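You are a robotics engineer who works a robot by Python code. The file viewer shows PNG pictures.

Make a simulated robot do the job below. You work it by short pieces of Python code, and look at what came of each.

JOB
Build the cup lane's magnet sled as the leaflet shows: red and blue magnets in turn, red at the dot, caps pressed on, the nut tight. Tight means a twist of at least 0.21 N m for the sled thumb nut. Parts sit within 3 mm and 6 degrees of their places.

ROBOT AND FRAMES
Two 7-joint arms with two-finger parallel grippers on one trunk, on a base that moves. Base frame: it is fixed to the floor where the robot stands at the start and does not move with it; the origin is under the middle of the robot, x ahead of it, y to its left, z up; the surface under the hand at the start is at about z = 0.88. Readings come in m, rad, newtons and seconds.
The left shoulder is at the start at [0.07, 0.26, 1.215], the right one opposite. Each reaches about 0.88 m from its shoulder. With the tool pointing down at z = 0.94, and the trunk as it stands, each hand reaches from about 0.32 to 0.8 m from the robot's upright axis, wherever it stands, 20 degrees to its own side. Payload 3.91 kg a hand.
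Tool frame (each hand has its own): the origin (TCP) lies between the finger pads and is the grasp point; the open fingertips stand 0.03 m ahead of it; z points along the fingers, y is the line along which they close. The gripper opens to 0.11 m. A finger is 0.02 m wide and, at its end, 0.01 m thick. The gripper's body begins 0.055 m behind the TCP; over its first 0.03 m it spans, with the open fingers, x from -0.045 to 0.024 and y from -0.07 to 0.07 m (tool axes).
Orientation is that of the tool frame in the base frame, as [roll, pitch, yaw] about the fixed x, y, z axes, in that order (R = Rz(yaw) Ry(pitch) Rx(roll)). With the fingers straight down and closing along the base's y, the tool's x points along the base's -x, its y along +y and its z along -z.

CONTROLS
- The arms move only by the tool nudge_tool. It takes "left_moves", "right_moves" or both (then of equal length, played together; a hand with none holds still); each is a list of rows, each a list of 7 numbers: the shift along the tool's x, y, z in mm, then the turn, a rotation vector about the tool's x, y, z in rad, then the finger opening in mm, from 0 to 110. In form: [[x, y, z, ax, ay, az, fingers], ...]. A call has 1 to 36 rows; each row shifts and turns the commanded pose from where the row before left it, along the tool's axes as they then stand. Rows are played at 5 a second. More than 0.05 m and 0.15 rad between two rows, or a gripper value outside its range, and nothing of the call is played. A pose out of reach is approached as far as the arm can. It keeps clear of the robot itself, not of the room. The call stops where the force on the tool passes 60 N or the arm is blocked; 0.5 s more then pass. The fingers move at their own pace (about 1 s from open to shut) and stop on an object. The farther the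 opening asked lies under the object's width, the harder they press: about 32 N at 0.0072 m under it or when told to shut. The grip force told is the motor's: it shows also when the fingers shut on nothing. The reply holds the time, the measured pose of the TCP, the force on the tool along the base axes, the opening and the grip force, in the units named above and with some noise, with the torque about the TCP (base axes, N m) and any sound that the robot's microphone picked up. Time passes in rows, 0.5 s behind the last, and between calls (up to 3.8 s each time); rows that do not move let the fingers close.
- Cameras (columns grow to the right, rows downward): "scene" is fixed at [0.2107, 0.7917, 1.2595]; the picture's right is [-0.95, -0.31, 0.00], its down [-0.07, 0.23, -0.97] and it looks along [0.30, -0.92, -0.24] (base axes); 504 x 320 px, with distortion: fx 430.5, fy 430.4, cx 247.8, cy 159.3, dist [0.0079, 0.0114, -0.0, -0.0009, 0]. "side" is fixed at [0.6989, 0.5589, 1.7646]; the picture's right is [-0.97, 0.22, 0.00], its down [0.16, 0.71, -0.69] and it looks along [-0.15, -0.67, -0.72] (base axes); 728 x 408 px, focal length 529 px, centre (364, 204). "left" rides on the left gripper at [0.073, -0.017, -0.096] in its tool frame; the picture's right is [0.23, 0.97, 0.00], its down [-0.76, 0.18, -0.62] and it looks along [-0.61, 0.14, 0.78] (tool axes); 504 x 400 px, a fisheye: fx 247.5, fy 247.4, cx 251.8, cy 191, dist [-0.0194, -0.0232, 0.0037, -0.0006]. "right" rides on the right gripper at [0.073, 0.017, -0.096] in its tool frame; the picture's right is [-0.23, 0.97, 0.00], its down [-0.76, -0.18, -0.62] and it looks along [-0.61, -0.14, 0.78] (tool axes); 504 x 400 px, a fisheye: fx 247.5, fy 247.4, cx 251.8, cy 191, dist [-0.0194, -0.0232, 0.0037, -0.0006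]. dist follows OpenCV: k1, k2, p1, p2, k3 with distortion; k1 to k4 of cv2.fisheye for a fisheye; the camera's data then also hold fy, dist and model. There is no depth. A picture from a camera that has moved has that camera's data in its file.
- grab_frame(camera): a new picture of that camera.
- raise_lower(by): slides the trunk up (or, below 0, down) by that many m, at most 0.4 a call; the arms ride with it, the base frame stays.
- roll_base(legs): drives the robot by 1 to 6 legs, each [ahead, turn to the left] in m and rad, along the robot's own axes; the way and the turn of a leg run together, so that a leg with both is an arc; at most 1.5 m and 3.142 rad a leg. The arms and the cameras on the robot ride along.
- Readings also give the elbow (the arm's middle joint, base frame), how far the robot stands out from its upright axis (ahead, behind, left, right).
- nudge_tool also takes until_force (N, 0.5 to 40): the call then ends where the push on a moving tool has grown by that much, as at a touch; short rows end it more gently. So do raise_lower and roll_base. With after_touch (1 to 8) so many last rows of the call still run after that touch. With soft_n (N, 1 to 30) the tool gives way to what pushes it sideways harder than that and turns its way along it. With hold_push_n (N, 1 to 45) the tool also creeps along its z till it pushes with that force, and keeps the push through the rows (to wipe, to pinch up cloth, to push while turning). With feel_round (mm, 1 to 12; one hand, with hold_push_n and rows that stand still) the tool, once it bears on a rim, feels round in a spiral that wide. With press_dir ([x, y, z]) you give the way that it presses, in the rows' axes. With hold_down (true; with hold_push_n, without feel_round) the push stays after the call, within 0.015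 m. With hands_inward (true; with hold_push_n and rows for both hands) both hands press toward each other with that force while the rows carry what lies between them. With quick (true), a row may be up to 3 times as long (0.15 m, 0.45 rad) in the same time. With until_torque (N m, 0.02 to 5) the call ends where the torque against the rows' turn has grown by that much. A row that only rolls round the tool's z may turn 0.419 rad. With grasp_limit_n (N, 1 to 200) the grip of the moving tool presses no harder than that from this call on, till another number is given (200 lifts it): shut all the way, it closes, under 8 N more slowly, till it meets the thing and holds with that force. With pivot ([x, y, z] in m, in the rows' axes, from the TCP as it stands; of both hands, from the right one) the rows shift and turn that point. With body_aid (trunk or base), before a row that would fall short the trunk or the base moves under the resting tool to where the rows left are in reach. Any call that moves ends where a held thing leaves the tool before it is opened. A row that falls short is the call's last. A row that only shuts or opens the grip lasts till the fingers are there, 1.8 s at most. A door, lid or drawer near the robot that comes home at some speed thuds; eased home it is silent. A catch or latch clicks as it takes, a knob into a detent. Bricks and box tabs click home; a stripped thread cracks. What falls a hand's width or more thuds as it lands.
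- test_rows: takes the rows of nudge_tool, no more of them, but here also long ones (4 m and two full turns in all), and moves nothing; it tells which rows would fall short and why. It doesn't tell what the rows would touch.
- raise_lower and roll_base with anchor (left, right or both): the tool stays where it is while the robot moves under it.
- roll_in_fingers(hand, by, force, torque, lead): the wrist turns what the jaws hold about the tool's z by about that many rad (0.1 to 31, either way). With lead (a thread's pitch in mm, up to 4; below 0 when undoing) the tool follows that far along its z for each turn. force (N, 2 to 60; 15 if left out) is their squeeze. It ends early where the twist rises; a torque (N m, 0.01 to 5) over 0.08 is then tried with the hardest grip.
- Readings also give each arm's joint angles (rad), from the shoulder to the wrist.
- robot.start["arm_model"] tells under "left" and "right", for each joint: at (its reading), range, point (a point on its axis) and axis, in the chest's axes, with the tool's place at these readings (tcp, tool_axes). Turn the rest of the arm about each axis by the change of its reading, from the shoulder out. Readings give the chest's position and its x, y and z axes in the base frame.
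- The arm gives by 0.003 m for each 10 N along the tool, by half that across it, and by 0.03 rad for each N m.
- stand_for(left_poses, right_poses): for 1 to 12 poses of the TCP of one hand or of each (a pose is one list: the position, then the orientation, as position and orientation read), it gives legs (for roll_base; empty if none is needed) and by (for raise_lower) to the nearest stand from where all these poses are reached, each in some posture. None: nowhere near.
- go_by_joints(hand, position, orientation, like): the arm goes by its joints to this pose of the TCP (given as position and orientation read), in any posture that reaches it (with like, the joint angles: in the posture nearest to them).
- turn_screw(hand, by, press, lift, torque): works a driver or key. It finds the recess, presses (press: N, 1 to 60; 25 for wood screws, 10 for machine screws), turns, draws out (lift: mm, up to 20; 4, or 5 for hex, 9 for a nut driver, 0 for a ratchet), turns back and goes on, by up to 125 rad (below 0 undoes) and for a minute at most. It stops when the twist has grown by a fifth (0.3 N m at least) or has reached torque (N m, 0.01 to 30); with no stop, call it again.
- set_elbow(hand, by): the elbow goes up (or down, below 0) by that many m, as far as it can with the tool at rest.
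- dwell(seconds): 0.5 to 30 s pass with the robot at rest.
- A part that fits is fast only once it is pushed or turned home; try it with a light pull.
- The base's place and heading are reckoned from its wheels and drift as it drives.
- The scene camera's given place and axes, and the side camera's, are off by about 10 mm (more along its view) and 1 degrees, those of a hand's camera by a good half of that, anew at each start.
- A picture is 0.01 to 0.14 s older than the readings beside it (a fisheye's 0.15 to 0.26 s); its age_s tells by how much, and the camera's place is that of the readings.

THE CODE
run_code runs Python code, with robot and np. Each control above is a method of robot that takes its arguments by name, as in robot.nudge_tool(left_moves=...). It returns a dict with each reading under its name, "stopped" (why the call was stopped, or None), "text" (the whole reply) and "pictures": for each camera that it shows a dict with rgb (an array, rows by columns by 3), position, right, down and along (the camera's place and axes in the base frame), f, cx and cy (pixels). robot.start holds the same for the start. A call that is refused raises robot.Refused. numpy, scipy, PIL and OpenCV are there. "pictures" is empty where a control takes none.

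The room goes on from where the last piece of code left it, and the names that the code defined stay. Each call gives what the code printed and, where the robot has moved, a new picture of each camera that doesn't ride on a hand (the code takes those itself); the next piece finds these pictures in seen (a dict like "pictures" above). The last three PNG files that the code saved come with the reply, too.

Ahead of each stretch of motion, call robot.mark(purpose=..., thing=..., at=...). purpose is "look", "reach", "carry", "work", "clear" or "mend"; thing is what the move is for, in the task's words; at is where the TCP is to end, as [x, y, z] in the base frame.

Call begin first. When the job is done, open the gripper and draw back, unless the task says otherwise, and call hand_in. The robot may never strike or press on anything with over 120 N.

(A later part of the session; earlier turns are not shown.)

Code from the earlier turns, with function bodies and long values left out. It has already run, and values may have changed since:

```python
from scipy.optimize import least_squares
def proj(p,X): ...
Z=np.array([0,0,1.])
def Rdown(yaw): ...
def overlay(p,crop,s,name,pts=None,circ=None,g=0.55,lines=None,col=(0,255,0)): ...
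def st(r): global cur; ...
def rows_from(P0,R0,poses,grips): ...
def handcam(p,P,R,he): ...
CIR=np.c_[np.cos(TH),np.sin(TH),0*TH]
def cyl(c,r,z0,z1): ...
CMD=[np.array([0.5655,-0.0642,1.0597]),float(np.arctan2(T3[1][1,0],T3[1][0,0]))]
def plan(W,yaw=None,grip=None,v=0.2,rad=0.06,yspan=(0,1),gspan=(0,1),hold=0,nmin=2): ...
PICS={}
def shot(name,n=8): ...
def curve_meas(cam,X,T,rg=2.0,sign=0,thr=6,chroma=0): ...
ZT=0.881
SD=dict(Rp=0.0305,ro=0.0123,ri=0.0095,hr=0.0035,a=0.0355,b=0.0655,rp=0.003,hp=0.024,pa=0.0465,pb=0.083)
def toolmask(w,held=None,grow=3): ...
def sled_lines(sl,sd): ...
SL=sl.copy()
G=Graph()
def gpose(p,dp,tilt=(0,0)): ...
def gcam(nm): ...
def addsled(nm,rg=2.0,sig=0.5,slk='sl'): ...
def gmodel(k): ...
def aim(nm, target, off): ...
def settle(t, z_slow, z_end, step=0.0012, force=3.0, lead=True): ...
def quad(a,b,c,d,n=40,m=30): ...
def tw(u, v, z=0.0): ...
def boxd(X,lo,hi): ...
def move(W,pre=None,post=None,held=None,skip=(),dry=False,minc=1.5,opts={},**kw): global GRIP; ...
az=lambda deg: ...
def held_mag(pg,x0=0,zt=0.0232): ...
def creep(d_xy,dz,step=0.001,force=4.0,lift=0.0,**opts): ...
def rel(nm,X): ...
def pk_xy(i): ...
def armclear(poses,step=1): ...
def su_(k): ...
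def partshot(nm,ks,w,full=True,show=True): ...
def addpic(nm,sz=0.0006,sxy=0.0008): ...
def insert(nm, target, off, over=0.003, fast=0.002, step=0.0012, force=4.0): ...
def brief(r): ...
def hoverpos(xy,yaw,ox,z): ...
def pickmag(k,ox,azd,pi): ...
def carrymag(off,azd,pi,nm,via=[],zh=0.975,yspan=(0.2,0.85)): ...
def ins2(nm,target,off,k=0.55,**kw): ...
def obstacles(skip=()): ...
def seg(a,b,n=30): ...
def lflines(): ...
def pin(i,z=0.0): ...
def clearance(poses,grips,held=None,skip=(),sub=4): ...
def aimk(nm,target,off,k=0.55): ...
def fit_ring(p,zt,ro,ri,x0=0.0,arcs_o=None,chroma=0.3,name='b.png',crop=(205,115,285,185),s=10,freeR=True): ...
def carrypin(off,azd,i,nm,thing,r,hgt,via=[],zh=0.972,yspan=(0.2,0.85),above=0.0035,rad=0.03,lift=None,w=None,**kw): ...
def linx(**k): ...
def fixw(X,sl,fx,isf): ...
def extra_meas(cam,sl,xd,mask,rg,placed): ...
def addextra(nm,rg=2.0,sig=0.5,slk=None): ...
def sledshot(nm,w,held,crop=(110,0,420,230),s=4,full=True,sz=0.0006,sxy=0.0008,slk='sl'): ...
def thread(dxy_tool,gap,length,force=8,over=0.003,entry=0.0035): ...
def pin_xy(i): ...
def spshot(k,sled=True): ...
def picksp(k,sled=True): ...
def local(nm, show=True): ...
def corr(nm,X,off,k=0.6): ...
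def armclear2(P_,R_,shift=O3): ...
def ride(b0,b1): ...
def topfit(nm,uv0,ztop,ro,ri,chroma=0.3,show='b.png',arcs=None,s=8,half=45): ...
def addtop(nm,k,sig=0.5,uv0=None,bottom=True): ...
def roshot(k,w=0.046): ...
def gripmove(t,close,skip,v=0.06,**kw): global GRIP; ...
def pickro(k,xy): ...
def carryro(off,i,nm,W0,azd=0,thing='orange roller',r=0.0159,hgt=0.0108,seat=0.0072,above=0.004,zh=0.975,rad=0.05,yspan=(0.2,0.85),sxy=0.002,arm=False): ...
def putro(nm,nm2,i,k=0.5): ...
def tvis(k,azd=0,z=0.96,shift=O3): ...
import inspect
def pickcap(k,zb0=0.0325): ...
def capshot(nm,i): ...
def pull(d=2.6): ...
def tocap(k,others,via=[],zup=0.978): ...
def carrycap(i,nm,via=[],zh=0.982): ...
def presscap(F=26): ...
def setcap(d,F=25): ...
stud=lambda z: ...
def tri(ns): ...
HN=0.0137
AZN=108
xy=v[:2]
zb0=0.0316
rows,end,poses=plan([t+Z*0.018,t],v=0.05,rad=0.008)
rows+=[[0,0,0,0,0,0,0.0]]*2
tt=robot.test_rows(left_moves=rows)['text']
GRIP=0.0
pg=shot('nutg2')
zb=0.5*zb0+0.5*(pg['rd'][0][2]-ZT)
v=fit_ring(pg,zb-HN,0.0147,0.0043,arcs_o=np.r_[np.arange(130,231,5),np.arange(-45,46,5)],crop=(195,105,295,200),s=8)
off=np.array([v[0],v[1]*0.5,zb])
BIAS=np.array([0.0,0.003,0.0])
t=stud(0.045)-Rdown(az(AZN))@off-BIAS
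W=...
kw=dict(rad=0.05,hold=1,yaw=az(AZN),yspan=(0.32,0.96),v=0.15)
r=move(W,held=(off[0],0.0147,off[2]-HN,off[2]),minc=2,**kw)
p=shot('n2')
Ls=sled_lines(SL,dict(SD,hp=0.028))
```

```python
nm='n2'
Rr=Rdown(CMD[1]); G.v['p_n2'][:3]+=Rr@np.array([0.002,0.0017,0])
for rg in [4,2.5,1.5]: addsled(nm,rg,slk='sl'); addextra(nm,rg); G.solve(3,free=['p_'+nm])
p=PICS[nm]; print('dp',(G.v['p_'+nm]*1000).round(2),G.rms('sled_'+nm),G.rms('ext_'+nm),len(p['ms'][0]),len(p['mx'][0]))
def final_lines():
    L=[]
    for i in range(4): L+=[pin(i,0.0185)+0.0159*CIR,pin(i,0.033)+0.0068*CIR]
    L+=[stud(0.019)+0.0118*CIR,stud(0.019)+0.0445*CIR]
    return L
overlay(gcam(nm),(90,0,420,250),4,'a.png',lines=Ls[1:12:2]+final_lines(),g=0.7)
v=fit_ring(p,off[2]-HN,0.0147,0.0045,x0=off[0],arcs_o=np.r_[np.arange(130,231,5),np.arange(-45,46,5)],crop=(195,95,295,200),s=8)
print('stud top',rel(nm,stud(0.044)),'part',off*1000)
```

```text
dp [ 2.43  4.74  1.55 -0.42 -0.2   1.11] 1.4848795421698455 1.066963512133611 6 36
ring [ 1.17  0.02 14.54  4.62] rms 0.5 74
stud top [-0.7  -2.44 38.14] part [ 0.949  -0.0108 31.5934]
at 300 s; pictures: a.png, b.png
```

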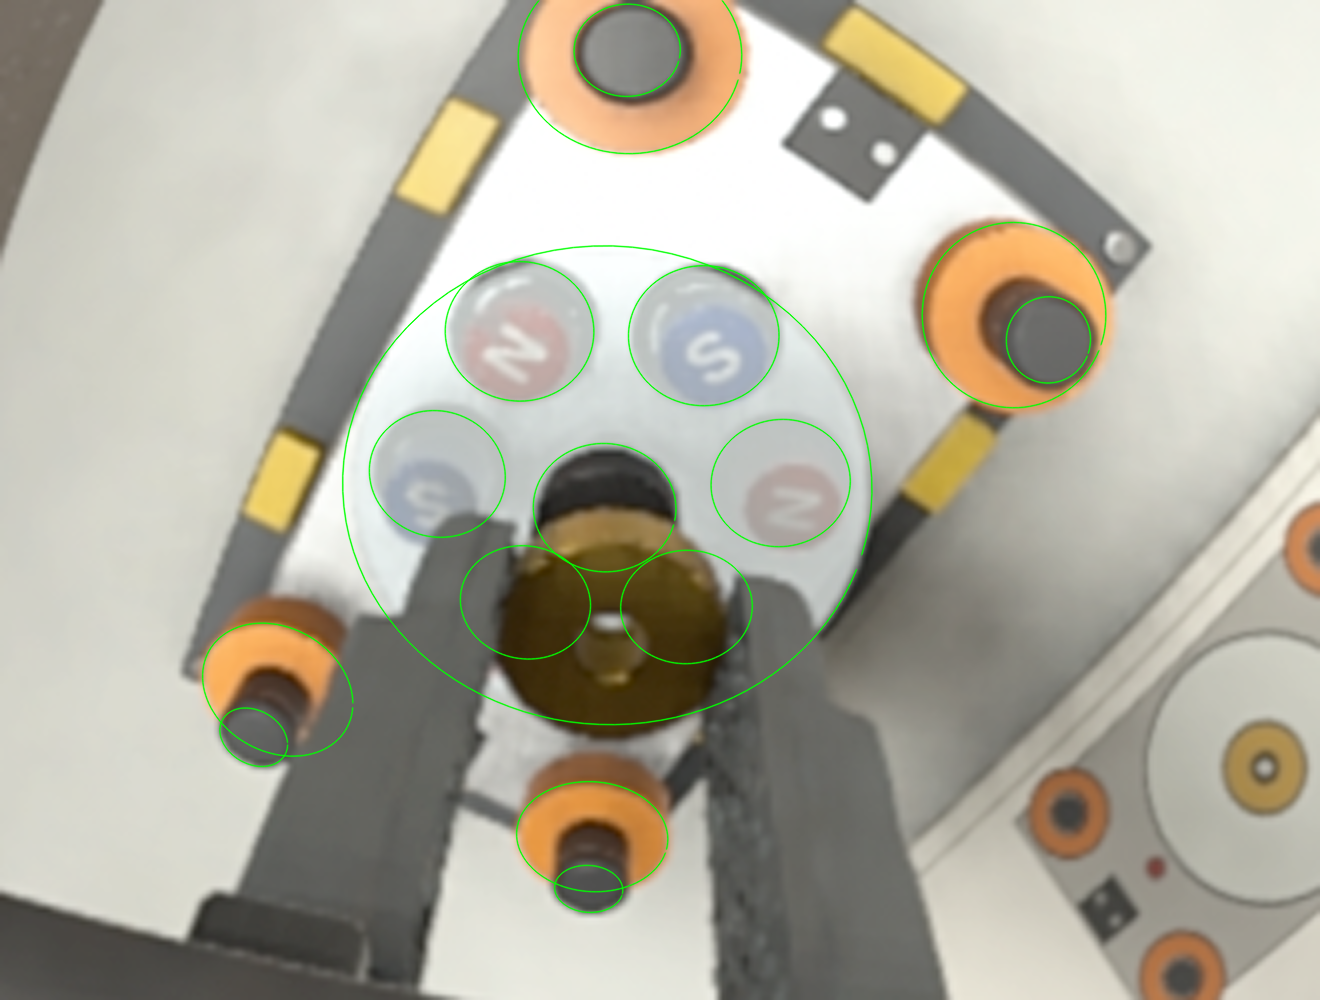

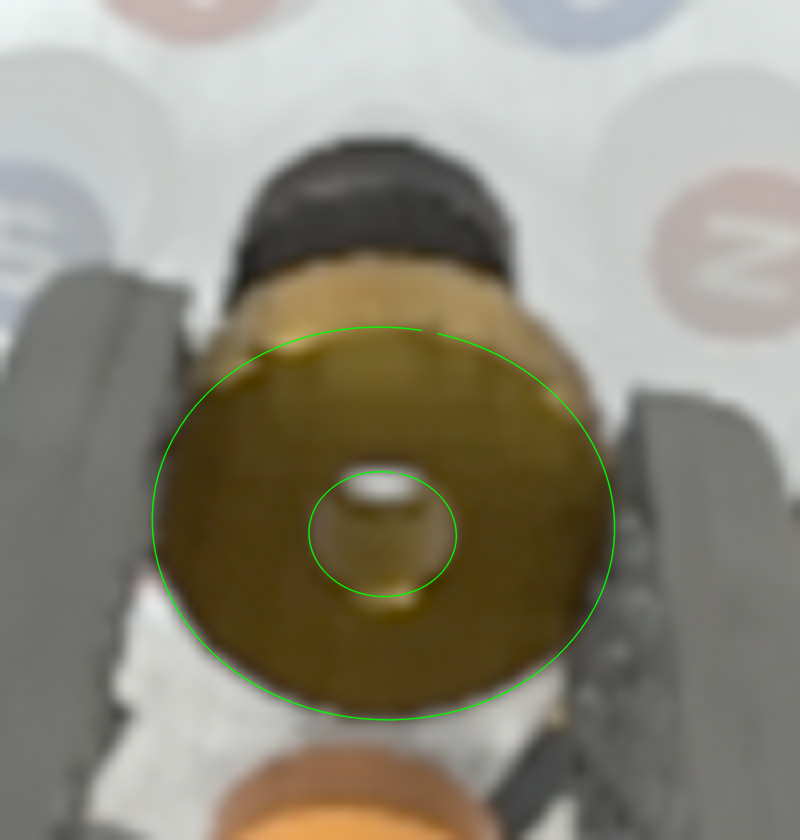

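```python
def circ_meas(nm,c,r,rg,arcs=None,thr=3,chroma=0.5):
    cam=gcam(nm); th=np.radians(np.arange(0,360,10) if arcs is None else arcs); d=cam['position']-c; th=th+np.arctan2(d[1],d[0]); N=np.c_[np.cos(th),np.sin(th),0*th]
    e,n,ok=curve_meas(cam,c+r*N,np.cross(Z,N),rg,thr=thr,chroma=chroma); xi=np.clip(np.round(e).astype(int),0,[503,399]); ok&=~PICS[nm]['mask'][xi[:,1],xi[:,0]]; ok&=(e[:,1]>2)
    return N[ok],e[ok],n[ok]
def posefit(nm,show=True,rgs=(3,2,1.5)):
    p=PICS[nm]; dp0=G.v['p_'+nm].copy(); x=np.r_[dp0[:3],dp0[5],0.0159,0.0078,0.0185,0.032]
    for rg in rgs:
        M=[]
        for i in range(4):
            M.append(('ro',i)+circ_meas(nm,pin(i,x[6]),x[4],rg,np.r_[np.arange(70,291,8)]))
            M.append(('cap',i)+circ_meas(nm,pin(i,x[7]),x[5],rg,np.arange(90,271,10)))
        for j,L in enumerate(Ls[1:12:2]):
            c=L[:-1].mean(0); M.append(('pk',c)+circ_meas(nm,c,SD['ro'],min(rg,2),np.arange(-80,81,10),thr=1.2,chroma=0))
        def f(y):
            dp=dp0.copy(); dp[:3]=y[:3]; dp[5]=y[3]; cam=handcam(p,*gpose(p,dp),G.v['he']); R_=[]
            for kind,i,N,e,n in M:
                if not len(N): continue
                X=pin(i,y[6])+y[4]*N if kind=='ro' else (pin(i,y[7])+y[5]*N if kind=='cap' else i+SD['ro']*N)
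                R_.append(((proj(cam,X)-e)*n).sum(1)/{'ro':0.8,'cap':0.5,'pk':1.0}[kind])
            return np.r_[np.concatenate(R_),(y[2]-(p['rd'][0]-p['cmd'][0])[2])/0.0005,y[3]/0.005,(y[4:]-[0.0159,0.0078,0.0185,0.032])/[0.0002,0.0002,0.0005,0.0007]]
        s=least_squares(f,x,loss='cauchy',x_scale=0.001); x=s.x; G.v['p_'+nm][:3]=x[:3]; G.v['p_'+nm][5]=x[3]
    print(nm,(x*1000).round(2),'med',np.median(np.abs(s.fun)).round(2),len(s.fun),'stud',rel(nm,stud(0.044)))
    if show: overlay(gcam(nm),(90,0,420,250),4,'a.png',lines=Ls[1:12:2]+[pin(i,x[6])+x[4]*CIR for i in range(4)]+[pin(i,x[7])+x[5]*CIR for i in range(4)]+[stud(0.019)+0.0118*CIR],g=0.7)
for nm in ['d1','d2']:
    keep=G.v['p_'+nm].copy(); print('before',rel(nm,stud(0.044))); posefit(nm,False); G.v['p_'+nm][:]=keep
posefit('n2')
```

```text
before [-0.23 -0.22 40.75]
d1 [ 1.56  2.94 -1.05  2.93 15.88  7.72 18.62 31.91] med 0.38 194 stud [ 0.21 -0.12 39.94]
before [-0.7  -0.78  6.75]
d2 [ 1.86  2.12 -0.86  2.49 15.93  7.7  18.82 32.37] med 0.43 159 stud [-0.28 -0.62  6.32]
n2 [ 1.81  4.83  6.19  4.69 15.91  7.78 23.89 36.83] med 0.22 186 stud [-0.72 -1.83 42.78]
at 300 s; pictures: a.png
```

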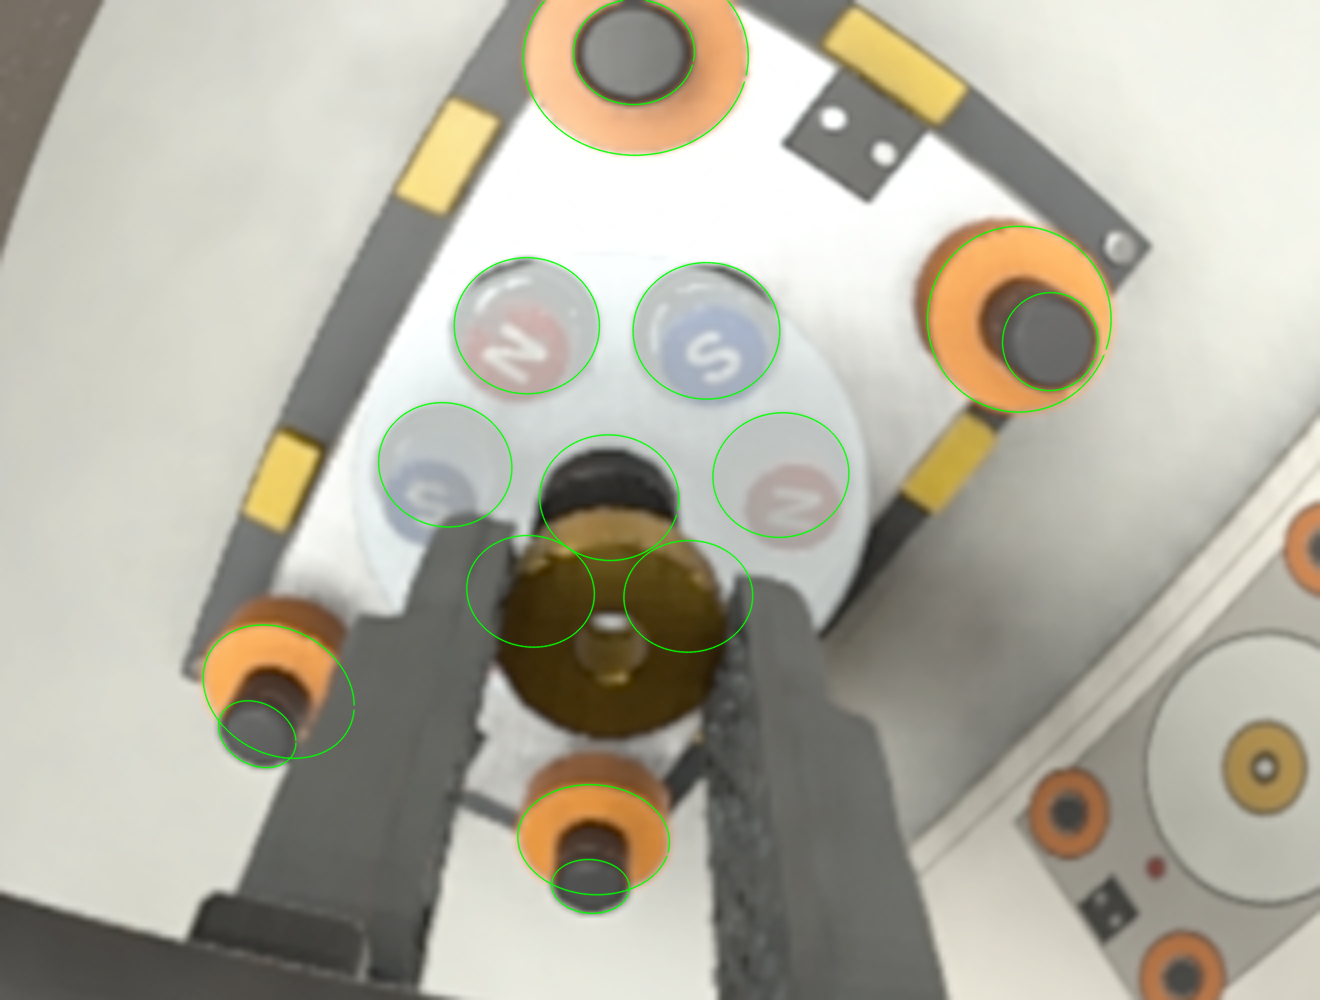

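```python
def posefit(nm,show=True,rgs=(3,2,1.5),hr=0.0187,hc=0.0321):
    p=PICS[nm]; dp0=G.v['p_'+nm].copy(); x=np.r_[dp0[:2],(p['rd'][0]-p['cmd'][0])[2],dp0[5]]; G.v['p_'+nm][:3]=x[:3]
    for rg in rgs:
        M=[]
        for i in range(4):
            M.append((pin(i,hr),0.0159,0.8)+circ_meas(nm,pin(i,hr),0.0159,rg,np.arange(70,291,8)))
            M.append((pin(i,hc),0.00775,0.5)+circ_meas(nm,pin(i,hc),0.00775,rg,np.arange(90,271,10)))
        def f(y):
            dp=dp0.copy(); dp[:3]=y[:3]; dp[5]=y[3]; cam=handcam(p,*gpose(p,dp),G.v['he'])
            return np.r_[np.concatenate([((proj(cam,c+r*N)-e)*n).sum(1)/sg for c,r,sg,N,e,n in M if len(N)]),y[3]/0.005]
        s=least_squares(f,x,loss='cauchy',x_scale=0.001); x=s.x; G.v['p_'+nm][:3]=x[:3]; G.v['p_'+nm][5]=x[3]
    print(nm,(x*1000).round(2),'rd',((p['rd'][0]-p['cmd'][0])*1000).round(1),'med',np.median(np.abs(s.fun)).round(2),len(s.fun),'stud',rel(nm,stud(0.044)))
    if show: overlay(gcam(nm),(90,0,420,250),4,'a.png',lines=[pin(i,hr)+0.0159*CIR for i in range(4)]+[pin(i,hc)+0.00775*CIR for i in range(4)]+[stud(0.019)+0.0118*CIR],g=0.7)
for nm in ['d1','d2']:
    keep=G.v['p_'+nm].copy(); print('before',rel(nm,stud(0.044))); posefit(nm,False); G.v['p_'+nm][:]=keep
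posefit('n2')
```

```text
before [-0.23 -0.22 40.75]
d1 [ 1.58  2.95 -0.82  3.13] rd [ 1.6  0.7 -1.8] med 0.38 146 stud [ 0.19 -0.1  40.18]
before [-0.7  -0.78  6.75]
d2 [ 1.88  2.11 -1.06  2.46] rd [ 1.4  1.4 -0.6] med 0.43 124 stud [-0.29 -0.62  6.12]
n2 [1.82 4.82 1.3  4.78] rd [0.7 2.6 1.2] med 0.27 112 stud [-0.73 -1.83 37.9 ]
at 300 s; pictures: a.png
```

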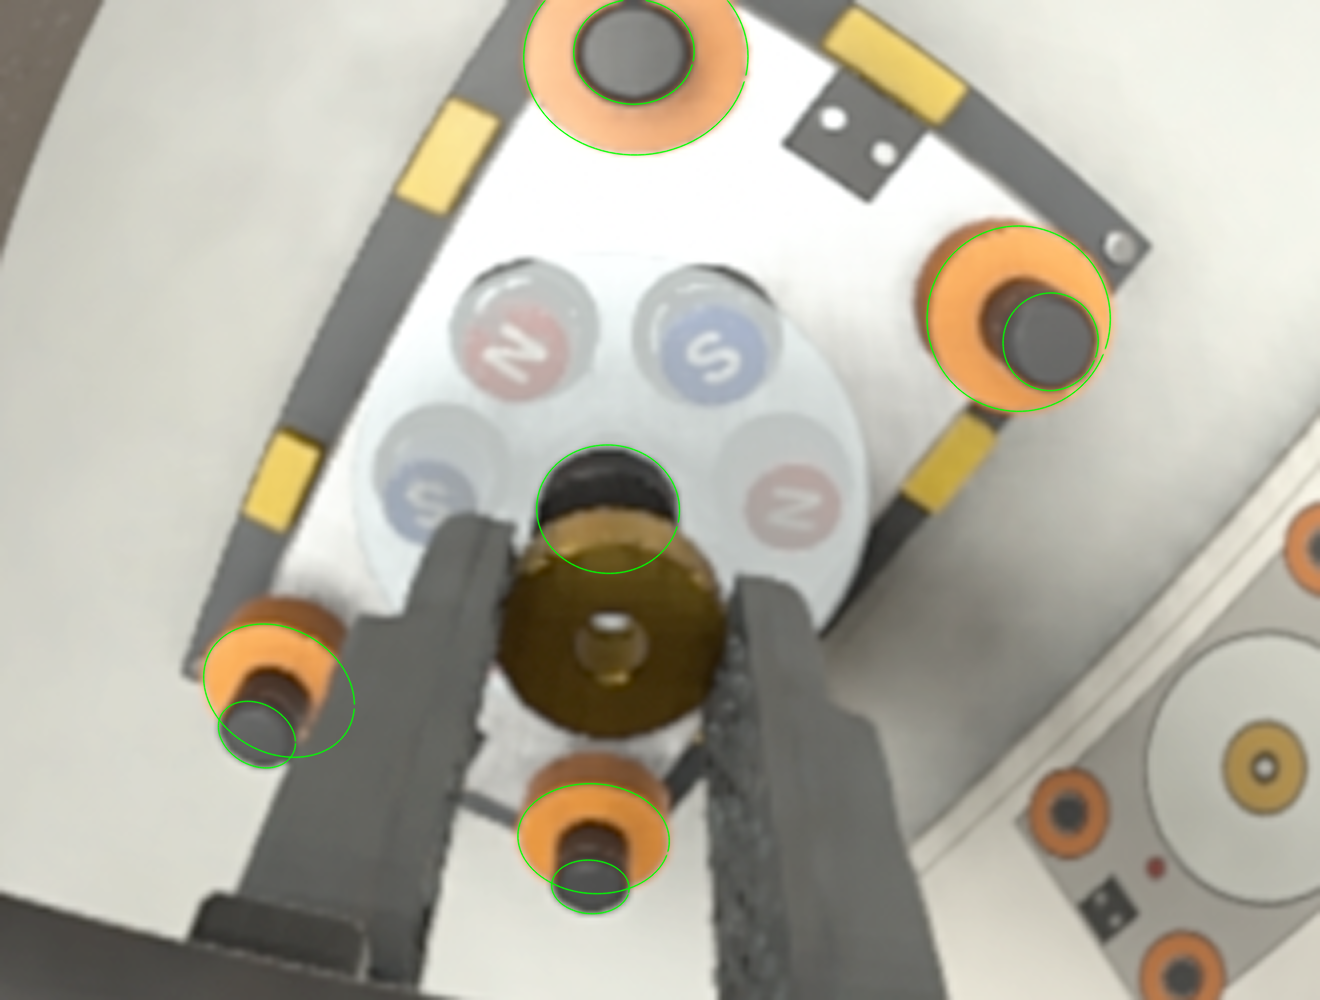

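```python
robot.mark(purpose='carry',thing='sled thumb nut',at=(stud(0.040)-Rdown(CMD[1])@off).round(4).tolist())
Rr=Rdown(CMD[1]); a=CMD[0]+Rr@np.array([-0.0016,-0.0017,0]); zs=[0.001,0.0025]+list(np.arange(0.004,0.0245,0.0016))
poses=[(a-Z*z,Rr) for z in zs]
r=st(robot.nudge_tool(left_moves=rows_from(CMD[0],Rr,poses,[GRIP]*len(poses)),until_force=7))
CMD[0]=np.r_[a[:2],poses[-1][0][2] if r['stopped'] is None else r['left_position'][2]]; brief(r)
def nutshot(nm,prev,w=0.029,ring=True):
    p=shot(nm); p['mask']=toolmask(w,cyl((off[0],0),0.0152,off[2]-HN,off[2])); addpic(nm,0.0008,0.003); G.v['p_'+nm][:]=G.v['p_'+prev]; posefit(nm)
    if ring: return fit_ring(p,off[2]-HN,0.0147,0.0045,x0=off[0],arcs_o=np.r_[np.arange(130,231,5),np.arange(-45,46,5)],crop=(195,95,295,200),s=8)
nutshot('n3','n2'); print(off*1000)
```

```text
t 302.9 P [ 0.3936 -0.3232  0.9602] err mm [0.1 2.7 0. ] rot [-0.0052 -0.0022 -0.0024] F [0.5, 0.6, 1.6] T [0.04, -0.01, 0.03] w 0.0283 32.6 q [ 1.39 -0.06 -2.09  2.01 -1.18 -0.38  2.72] cz 1.4012 stop stopped in row 13 (left hand): the force on the tool changed by as much as was asked; the  
n3 [1.79 4.88 0.02 5.7 ] rd [0.8 2.5 0.5] med 0.25 107 stud [ 0.69 -0.05 22.3 ]
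ring [ 1.14 -0.2  14.52  4.25] rms 0.46 68
[ 0.949  -0.0108 31.5934]
at 303 s; pictures: scene, side, a.png, b.png
```

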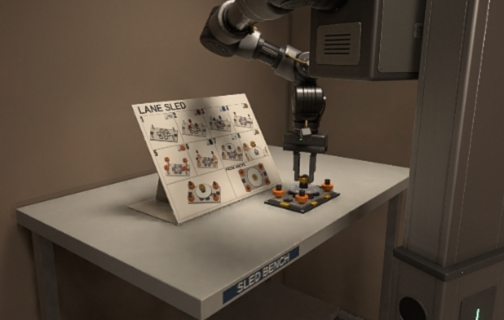

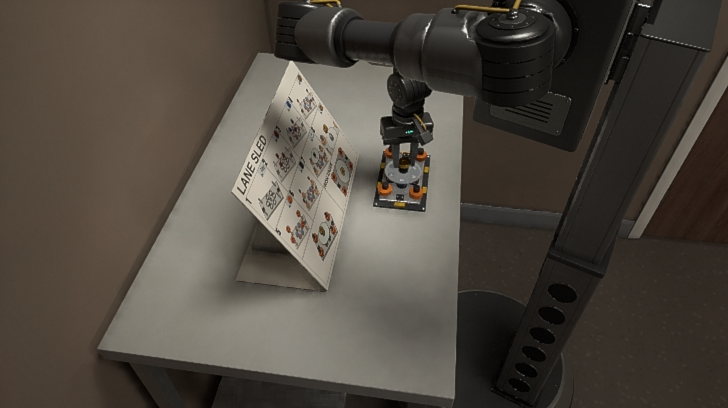

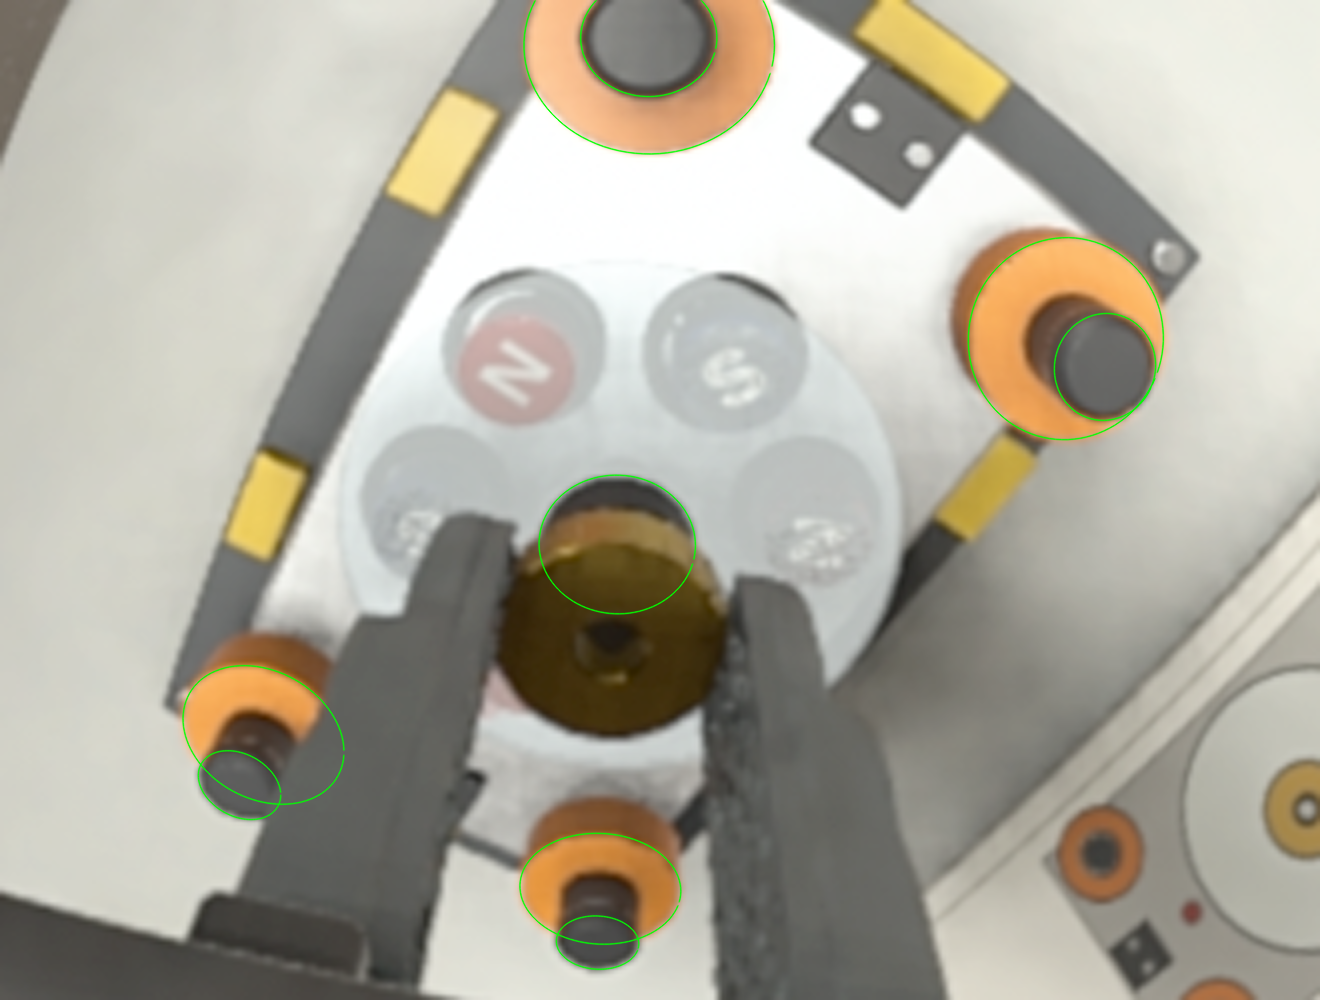

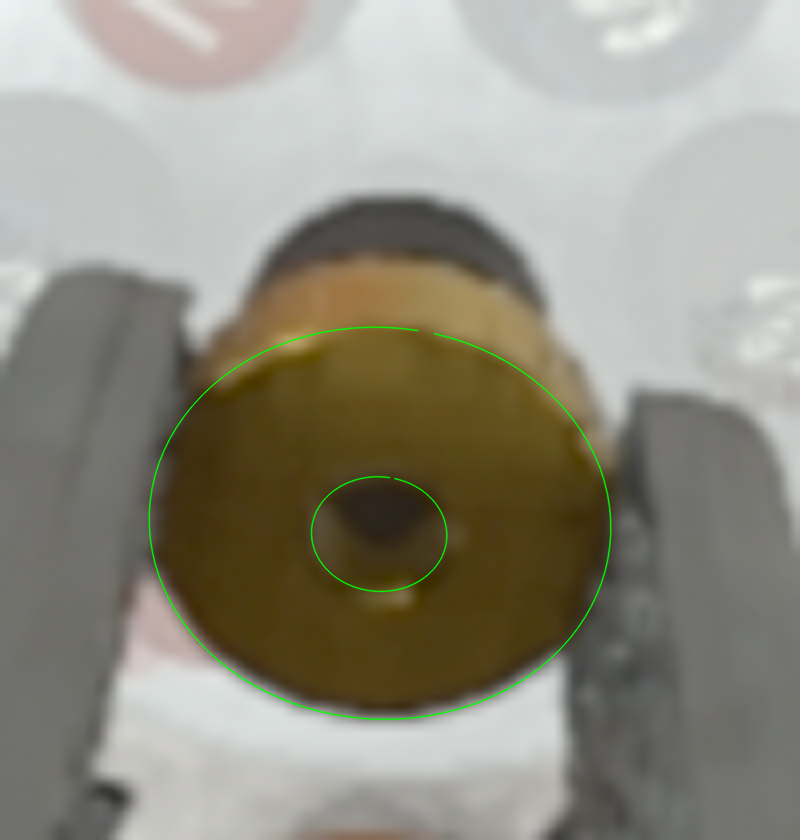

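```python
rows=[[0,0,0,0,0,0.148,GRIP]]*36
print(robot.test_rows(left_moves=rows)['text'])
try: print(robot.test_rows(left_moves=[[0,0,0,0,0,0.4,GRIP]]*13,pivot=[0.0008,0,0])['text'])
except Exception as e: print('ERR',e)
print(cur["left joints allow a turn about the tool's z of"])
```

```text
every row is in reach
every row is in reach
[5.76, -0.349]
at 303 s; pictures: scene, side
```

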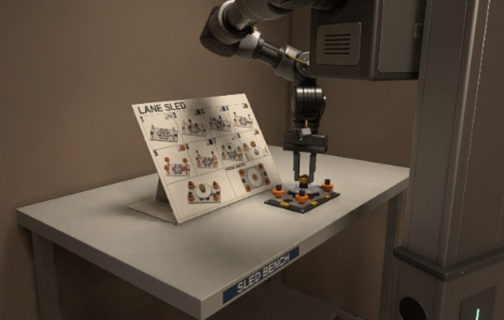

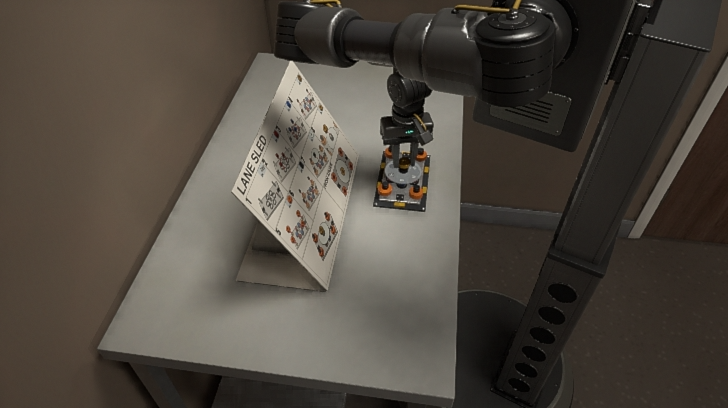

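```python
robot.mark(purpose='work',thing='sled thumb nut',at=(stud(0.0287)+Z*off[2]).round(4).tolist())
z_before=cur['left_position'][2]; y_before=CMD[1]; q7b=cur['left_joint angles'][6]
r=st(robot.nudge_tool(left_moves=[[0,0,0,0,0,0.148,GRIP]]*36,pivot=[0.0008,0,0],hold_push_n=4,until_torque=0.15))
print(r['text'])
```

```text
clock: 310.5
left_position: [0.3943, -0.3226, 0.9595]
left_orientation: [-3.139, -0.001, 2.454]
left_force: [0.5, -0.7, 2.8]
left_ft_torque: [0.0, 0.01, 0.05]
left_grip_width: 0.0283
left_finger_force: 32.1
left_joint angles: [1.604, -0.229, -2.396, 2.03, -0.78, -0.302, -2.527]
left_elbow: [0.5643, -0.3176, 1.3901]
right_position: [0.1376, -0.7204, 1.3306]
right_orientation: [3.141, 0.0, 2.385]
right_force: [0.2, 0.7, -0.1]
right_ft_torque: [0.01, -0.02, -0.04]
right_grip_width: 0.11
right_finger_force: 0.1
right_joint angles: [-0.3, 2.316, 0.398, 2.117, -1.155, 0.586, 2.51]
right_elbow: [-0.0942, -0.6398, 1.6466]
left joints allow a turn about the tool's z of: [0.524, -5.585]
trunk travel left (down, up): [-0.911, 0.029]
robot x, y, heading: [0.1429, -0.1333, -0.75]
stands out: [0.511, 0.284, 0.328, 0.614]
chest position: [0.1419, -0.135, 1.4012]
chest axes: [[0.7285, -0.6851, 0.0001], [0.6851, 0.7285, 0.0003], [-0.0003, -0.0002, 1.0]]
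at 310 s; pictures: scene, side
```

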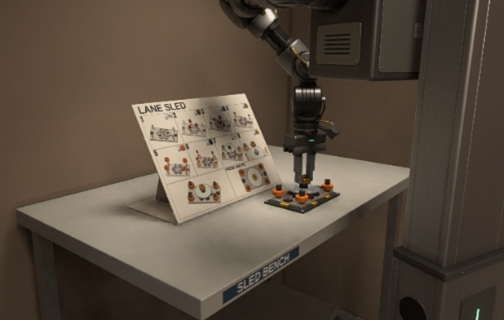

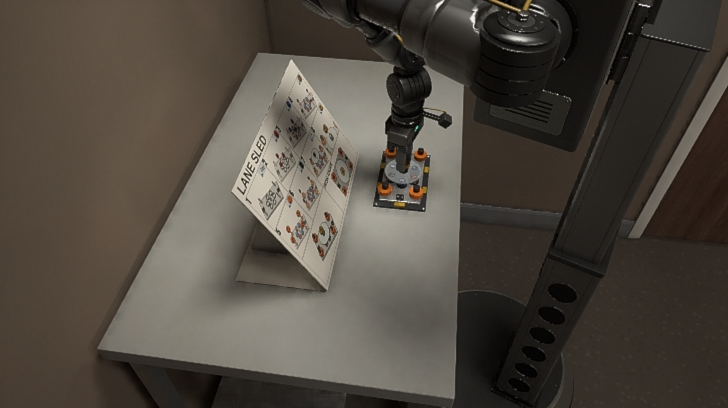

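```python
pv=np.array([0.0008,0,0]); Ro=Rdown(CMD[1]); CMD[1]=CMD[1]-36*0.148; CMD[0]=CMD[0]+Ro@pv-Rdown(CMD[1])@pv; CMD[0][2]=cur['left_position'][2]-0.0008; brief(cur)
nutshot('n4','n3')
```

```text
t 310.5 P [ 0.3943 -0.3226  0.9595] err mm [0.2 3.  0.8] rot [-0.0014  0.0024 -0.0016] F [0.5, -0.7, 2.8] T [0.0, 0.01, 0.05] w 0.0283 32.1 q [ 1.6  -0.23 -2.4   2.03 -0.78 -0.3  -2.53] cz 1.4012 stop  
n4 [-0.03  5.23  1.54 39.59] rd [0.3 2.6 0.8] med 0.51 63 stud [-1.04  0.7  22.33]
ring [ 0.77 -0.11 14.35  4.7 ] rms 0.43 68
at 310 s; pictures: a.png, b.png
```

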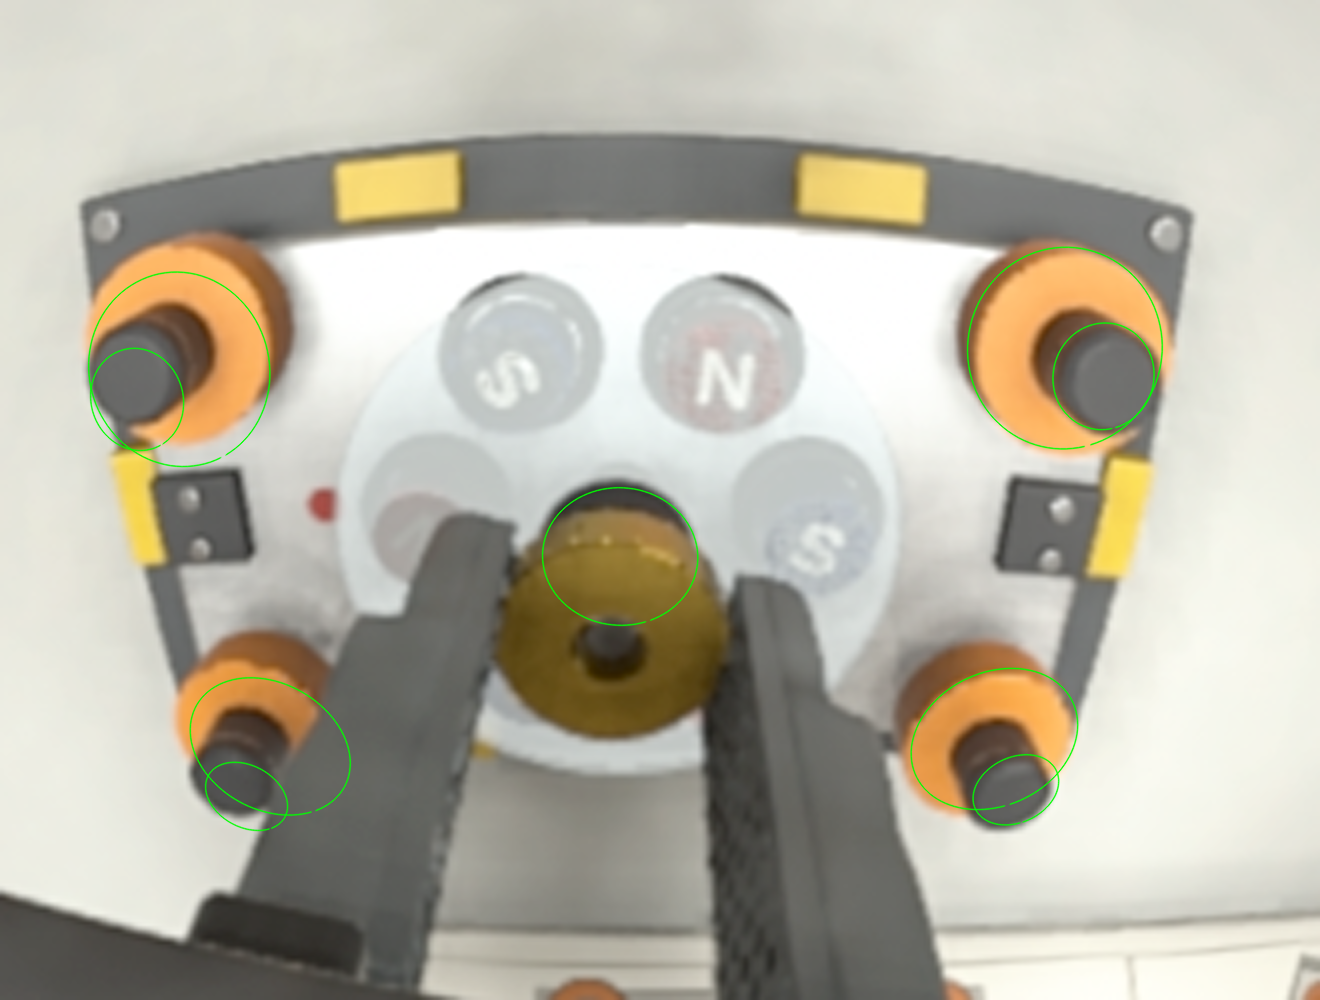

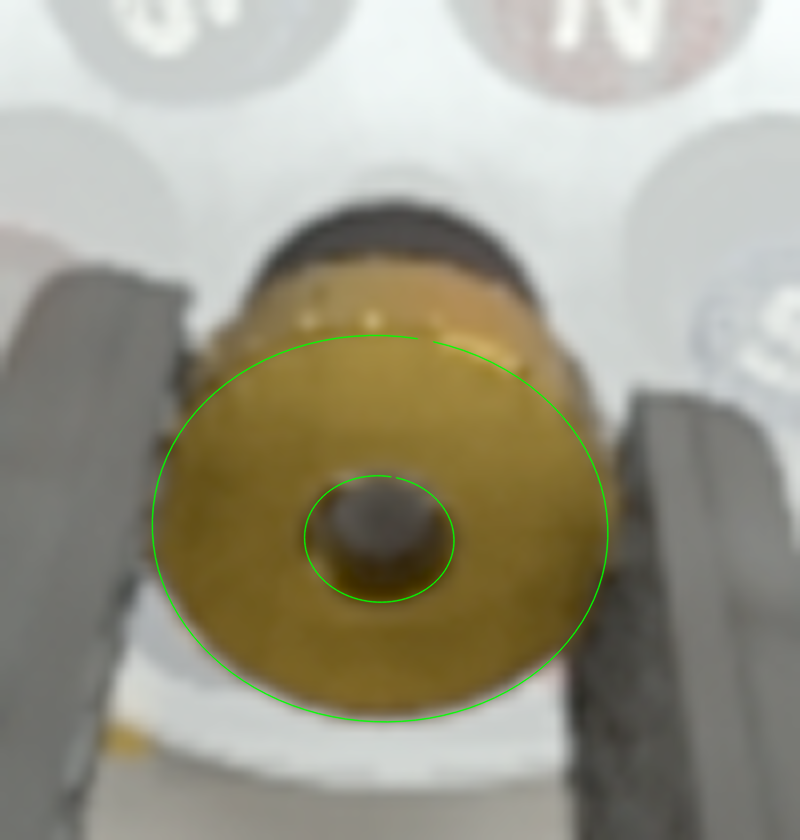

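```python
G.v['p_n4'][:]=G.v['p_n3']; G.v['p_n4'][5]=0.085
src=inspect.getsource(posefit).replace("y[3]/0.005]","y[3]/0.5]"); exec(src)
posefit('n4',rgs=(4,3,2,1.5))
print(CMD, cur['left_position'])
```

```text
n4 [ 1.78  4.82  0.52 73.65] rd [0.3 2.6 0.8] med 0.19 110 stud [ 0.65 -0.04 21.3 ]
[array([ 0.3941, -0.3256,  0.9587]), np.float64(-3.827564536783027)] [0.3943, -0.3226, 0.9595]
at 310 s; pictures: a.png
```

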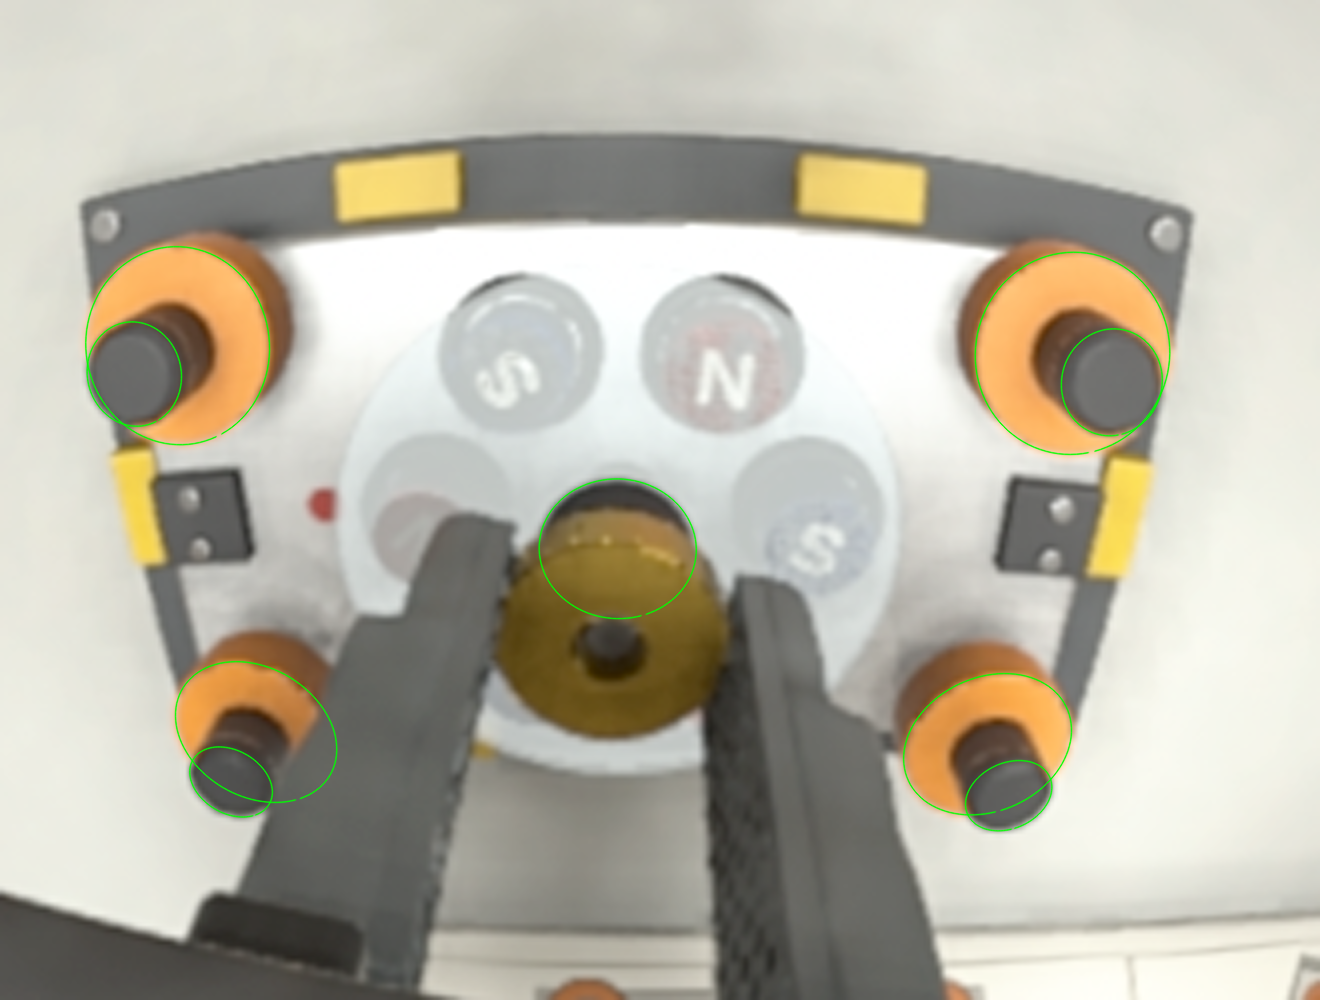

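```python
robot.mark(purpose='work',thing='sled thumb nut',at=(stud(0.0287)+Z*off[2]).round(4).tolist())
rows=[[0,0,0,0,0,0,37.0],[0.65,0,0,0,0,-0.14,37.0]]+[[0,0,0,0,0,-0.4,37.0]]*12+[[0,0,0,0,0,-0.15,37.0]]
assert 'short' not in robot.test_rows(left_moves=rows)['text']
r=st(robot.nudge_tool(left_moves=rows)); CMD[0]=CMD[0]+Rdown(CMD[1])@np.array([0.00065,0,0]); CMD[1]+=0.14+4.8+0.15; GRIP=37.0; brief(r)
assert r['stopped'] is None
r=st(robot.roll_in_fingers(hand='left',by=31,force=15,torque=0.3,lead=1.25)); print(r['text'])
```

```text
t 314.2 P [ 0.3955 -0.3214  0.958 ] err mm [ 1.9  3.8 -0.7] rot [-0.0043 -0.0035  0.0006] F [0.1, -0.2, -0.4] T [-0.01, 0.04, 0.04] w 0.0374 0.1 q [ 1.35 -0.03 -2.04  2.   -1.24 -0.4   2.47] cz 1.3994 stop  
clock: 376.9
left_position: [0.3942, -0.3221, 0.9537]
left_orientation: [-3.14, -0.006, 2.299]
left_force: [-0.1, -0.5, 0.2]
left_mean force: [0.15, 0.06, 0.28]
left_ft_torque: [0.01, 0.04, -0.04]
left_grip_width: 0.0447
left_finger_force: 0.0
left_joint angles: [1.293, -0.01, -1.995, 1.979, -1.288, -0.415, -2.812]
left_elbow: [0.6113, -0.2617, 1.2874]
right_position: [0.138, -0.7204, 1.3306]
right_orientation: [3.141, 0.0, 2.385]
right_force: [1.1, -0.3, -0.8]
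right_mean force: [-0.07, 0.09, -0.38]
right_ft_torque: [0.01, 0.02, 0.04]
right_grip_width: 0.11
right_finger_force: 0.0
right_joint angles: [-0.302, 2.314, 0.398, 2.119, -1.154, 0.585, 2.512]
right_elbow: [-0.0952, -0.6402, 1.6452]
trunk travel left (down, up): [-0.91, 0.03]
robot x, y, heading: [0.1429, -0.1333, -0.75]
stands out: [0.508, 0.284, 0.325, 0.614]
chest position: [0.142, -0.1348, 1.4021]
chest axes: [[0.7284, -0.6851, -0.0002], [0.6851, 0.7284, 0.0001], [0.0001, -0.0002, 1.0]]
fingers rolled: 20.944
strokes: 7
at 377 s; pictures: scene, side
```

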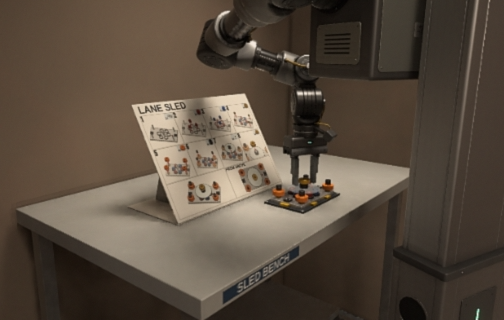

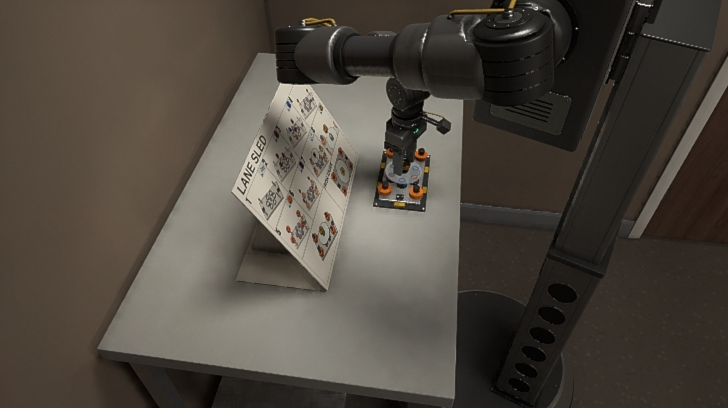

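```python
print(cur['stopped'],[k for k in cur if k not in robot.start])
CMD[1]=2.299-2*np.pi+0.001; CMD[0][2]=0.9543; GRIP=45.0; brief(cur)
def nutshot2(nm,prev,w):
    p=shot(nm); p['mask']=toolmask(w); addpic(nm,0.0008,0.003); G.v['p_'+nm][:]=G.v['p_'+prev]; G.v['p_'+nm][5]=0.005; posefit(nm,rgs=(4,3,2,1.5))
    # height of the nut's top: its centre is on the stud's axis
    x=np.array([0.043,0.0147])
    for rg in (4,2,1.5):
        N,e,n=circ_meas(nm,stud(x[0]),x[1],rg,np.r_[np.arange(110,251,5)],chroma=0.4); cam=gcam(nm)
        s=least_squares(lambda y:np.r_[((proj(cam,stud(y[0])+y[1]*N)-e)*n).sum(1)/0.3,(y[1]-0.0147)/0.00005],x,loss='soft_l1',x_scale=0.001); x=s.x
    print('nut top',x*1000,len(N))
    overlay(cam,(195,95,295,200),8,'b.png',lines=[stud(x[0])+x[1]*CIR,stud(0.019)+0.0118*CIR],g=0.6); return x
nutshot2('n5','n3',0.0447)
```

```text
None ['left_mean force', 'right_mean force', 'fingers rolled', 'strokes']
t 376.9 P [ 0.3942 -0.3221  0.9537] err mm [ 0.6  3.1 -0.6] rot [ 0.0034  0.0052 -0.001 ] F [-0.1, -0.5, 0.2] T [0.01, 0.04, -0.04] w 0.0447 0.0 q [ 1.29 -0.01 -2.    1.98 -1.29 -0.42 -2.81] cz 1.4021 stop  {'left_mean force': [0.15, 0.06, 0.28], 'fingers rolled': 20.944, 'strokes': 7}
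n5 [ 1.9   4.36 -0.94 19.7 ] rd [ 1.2  2.4 -0.4] med 0.21 119 stud [ 0.34  0.12 15.45]
nut top [42.7249 14.6965] 29
at 377 s; pictures: a.png, b.png
```

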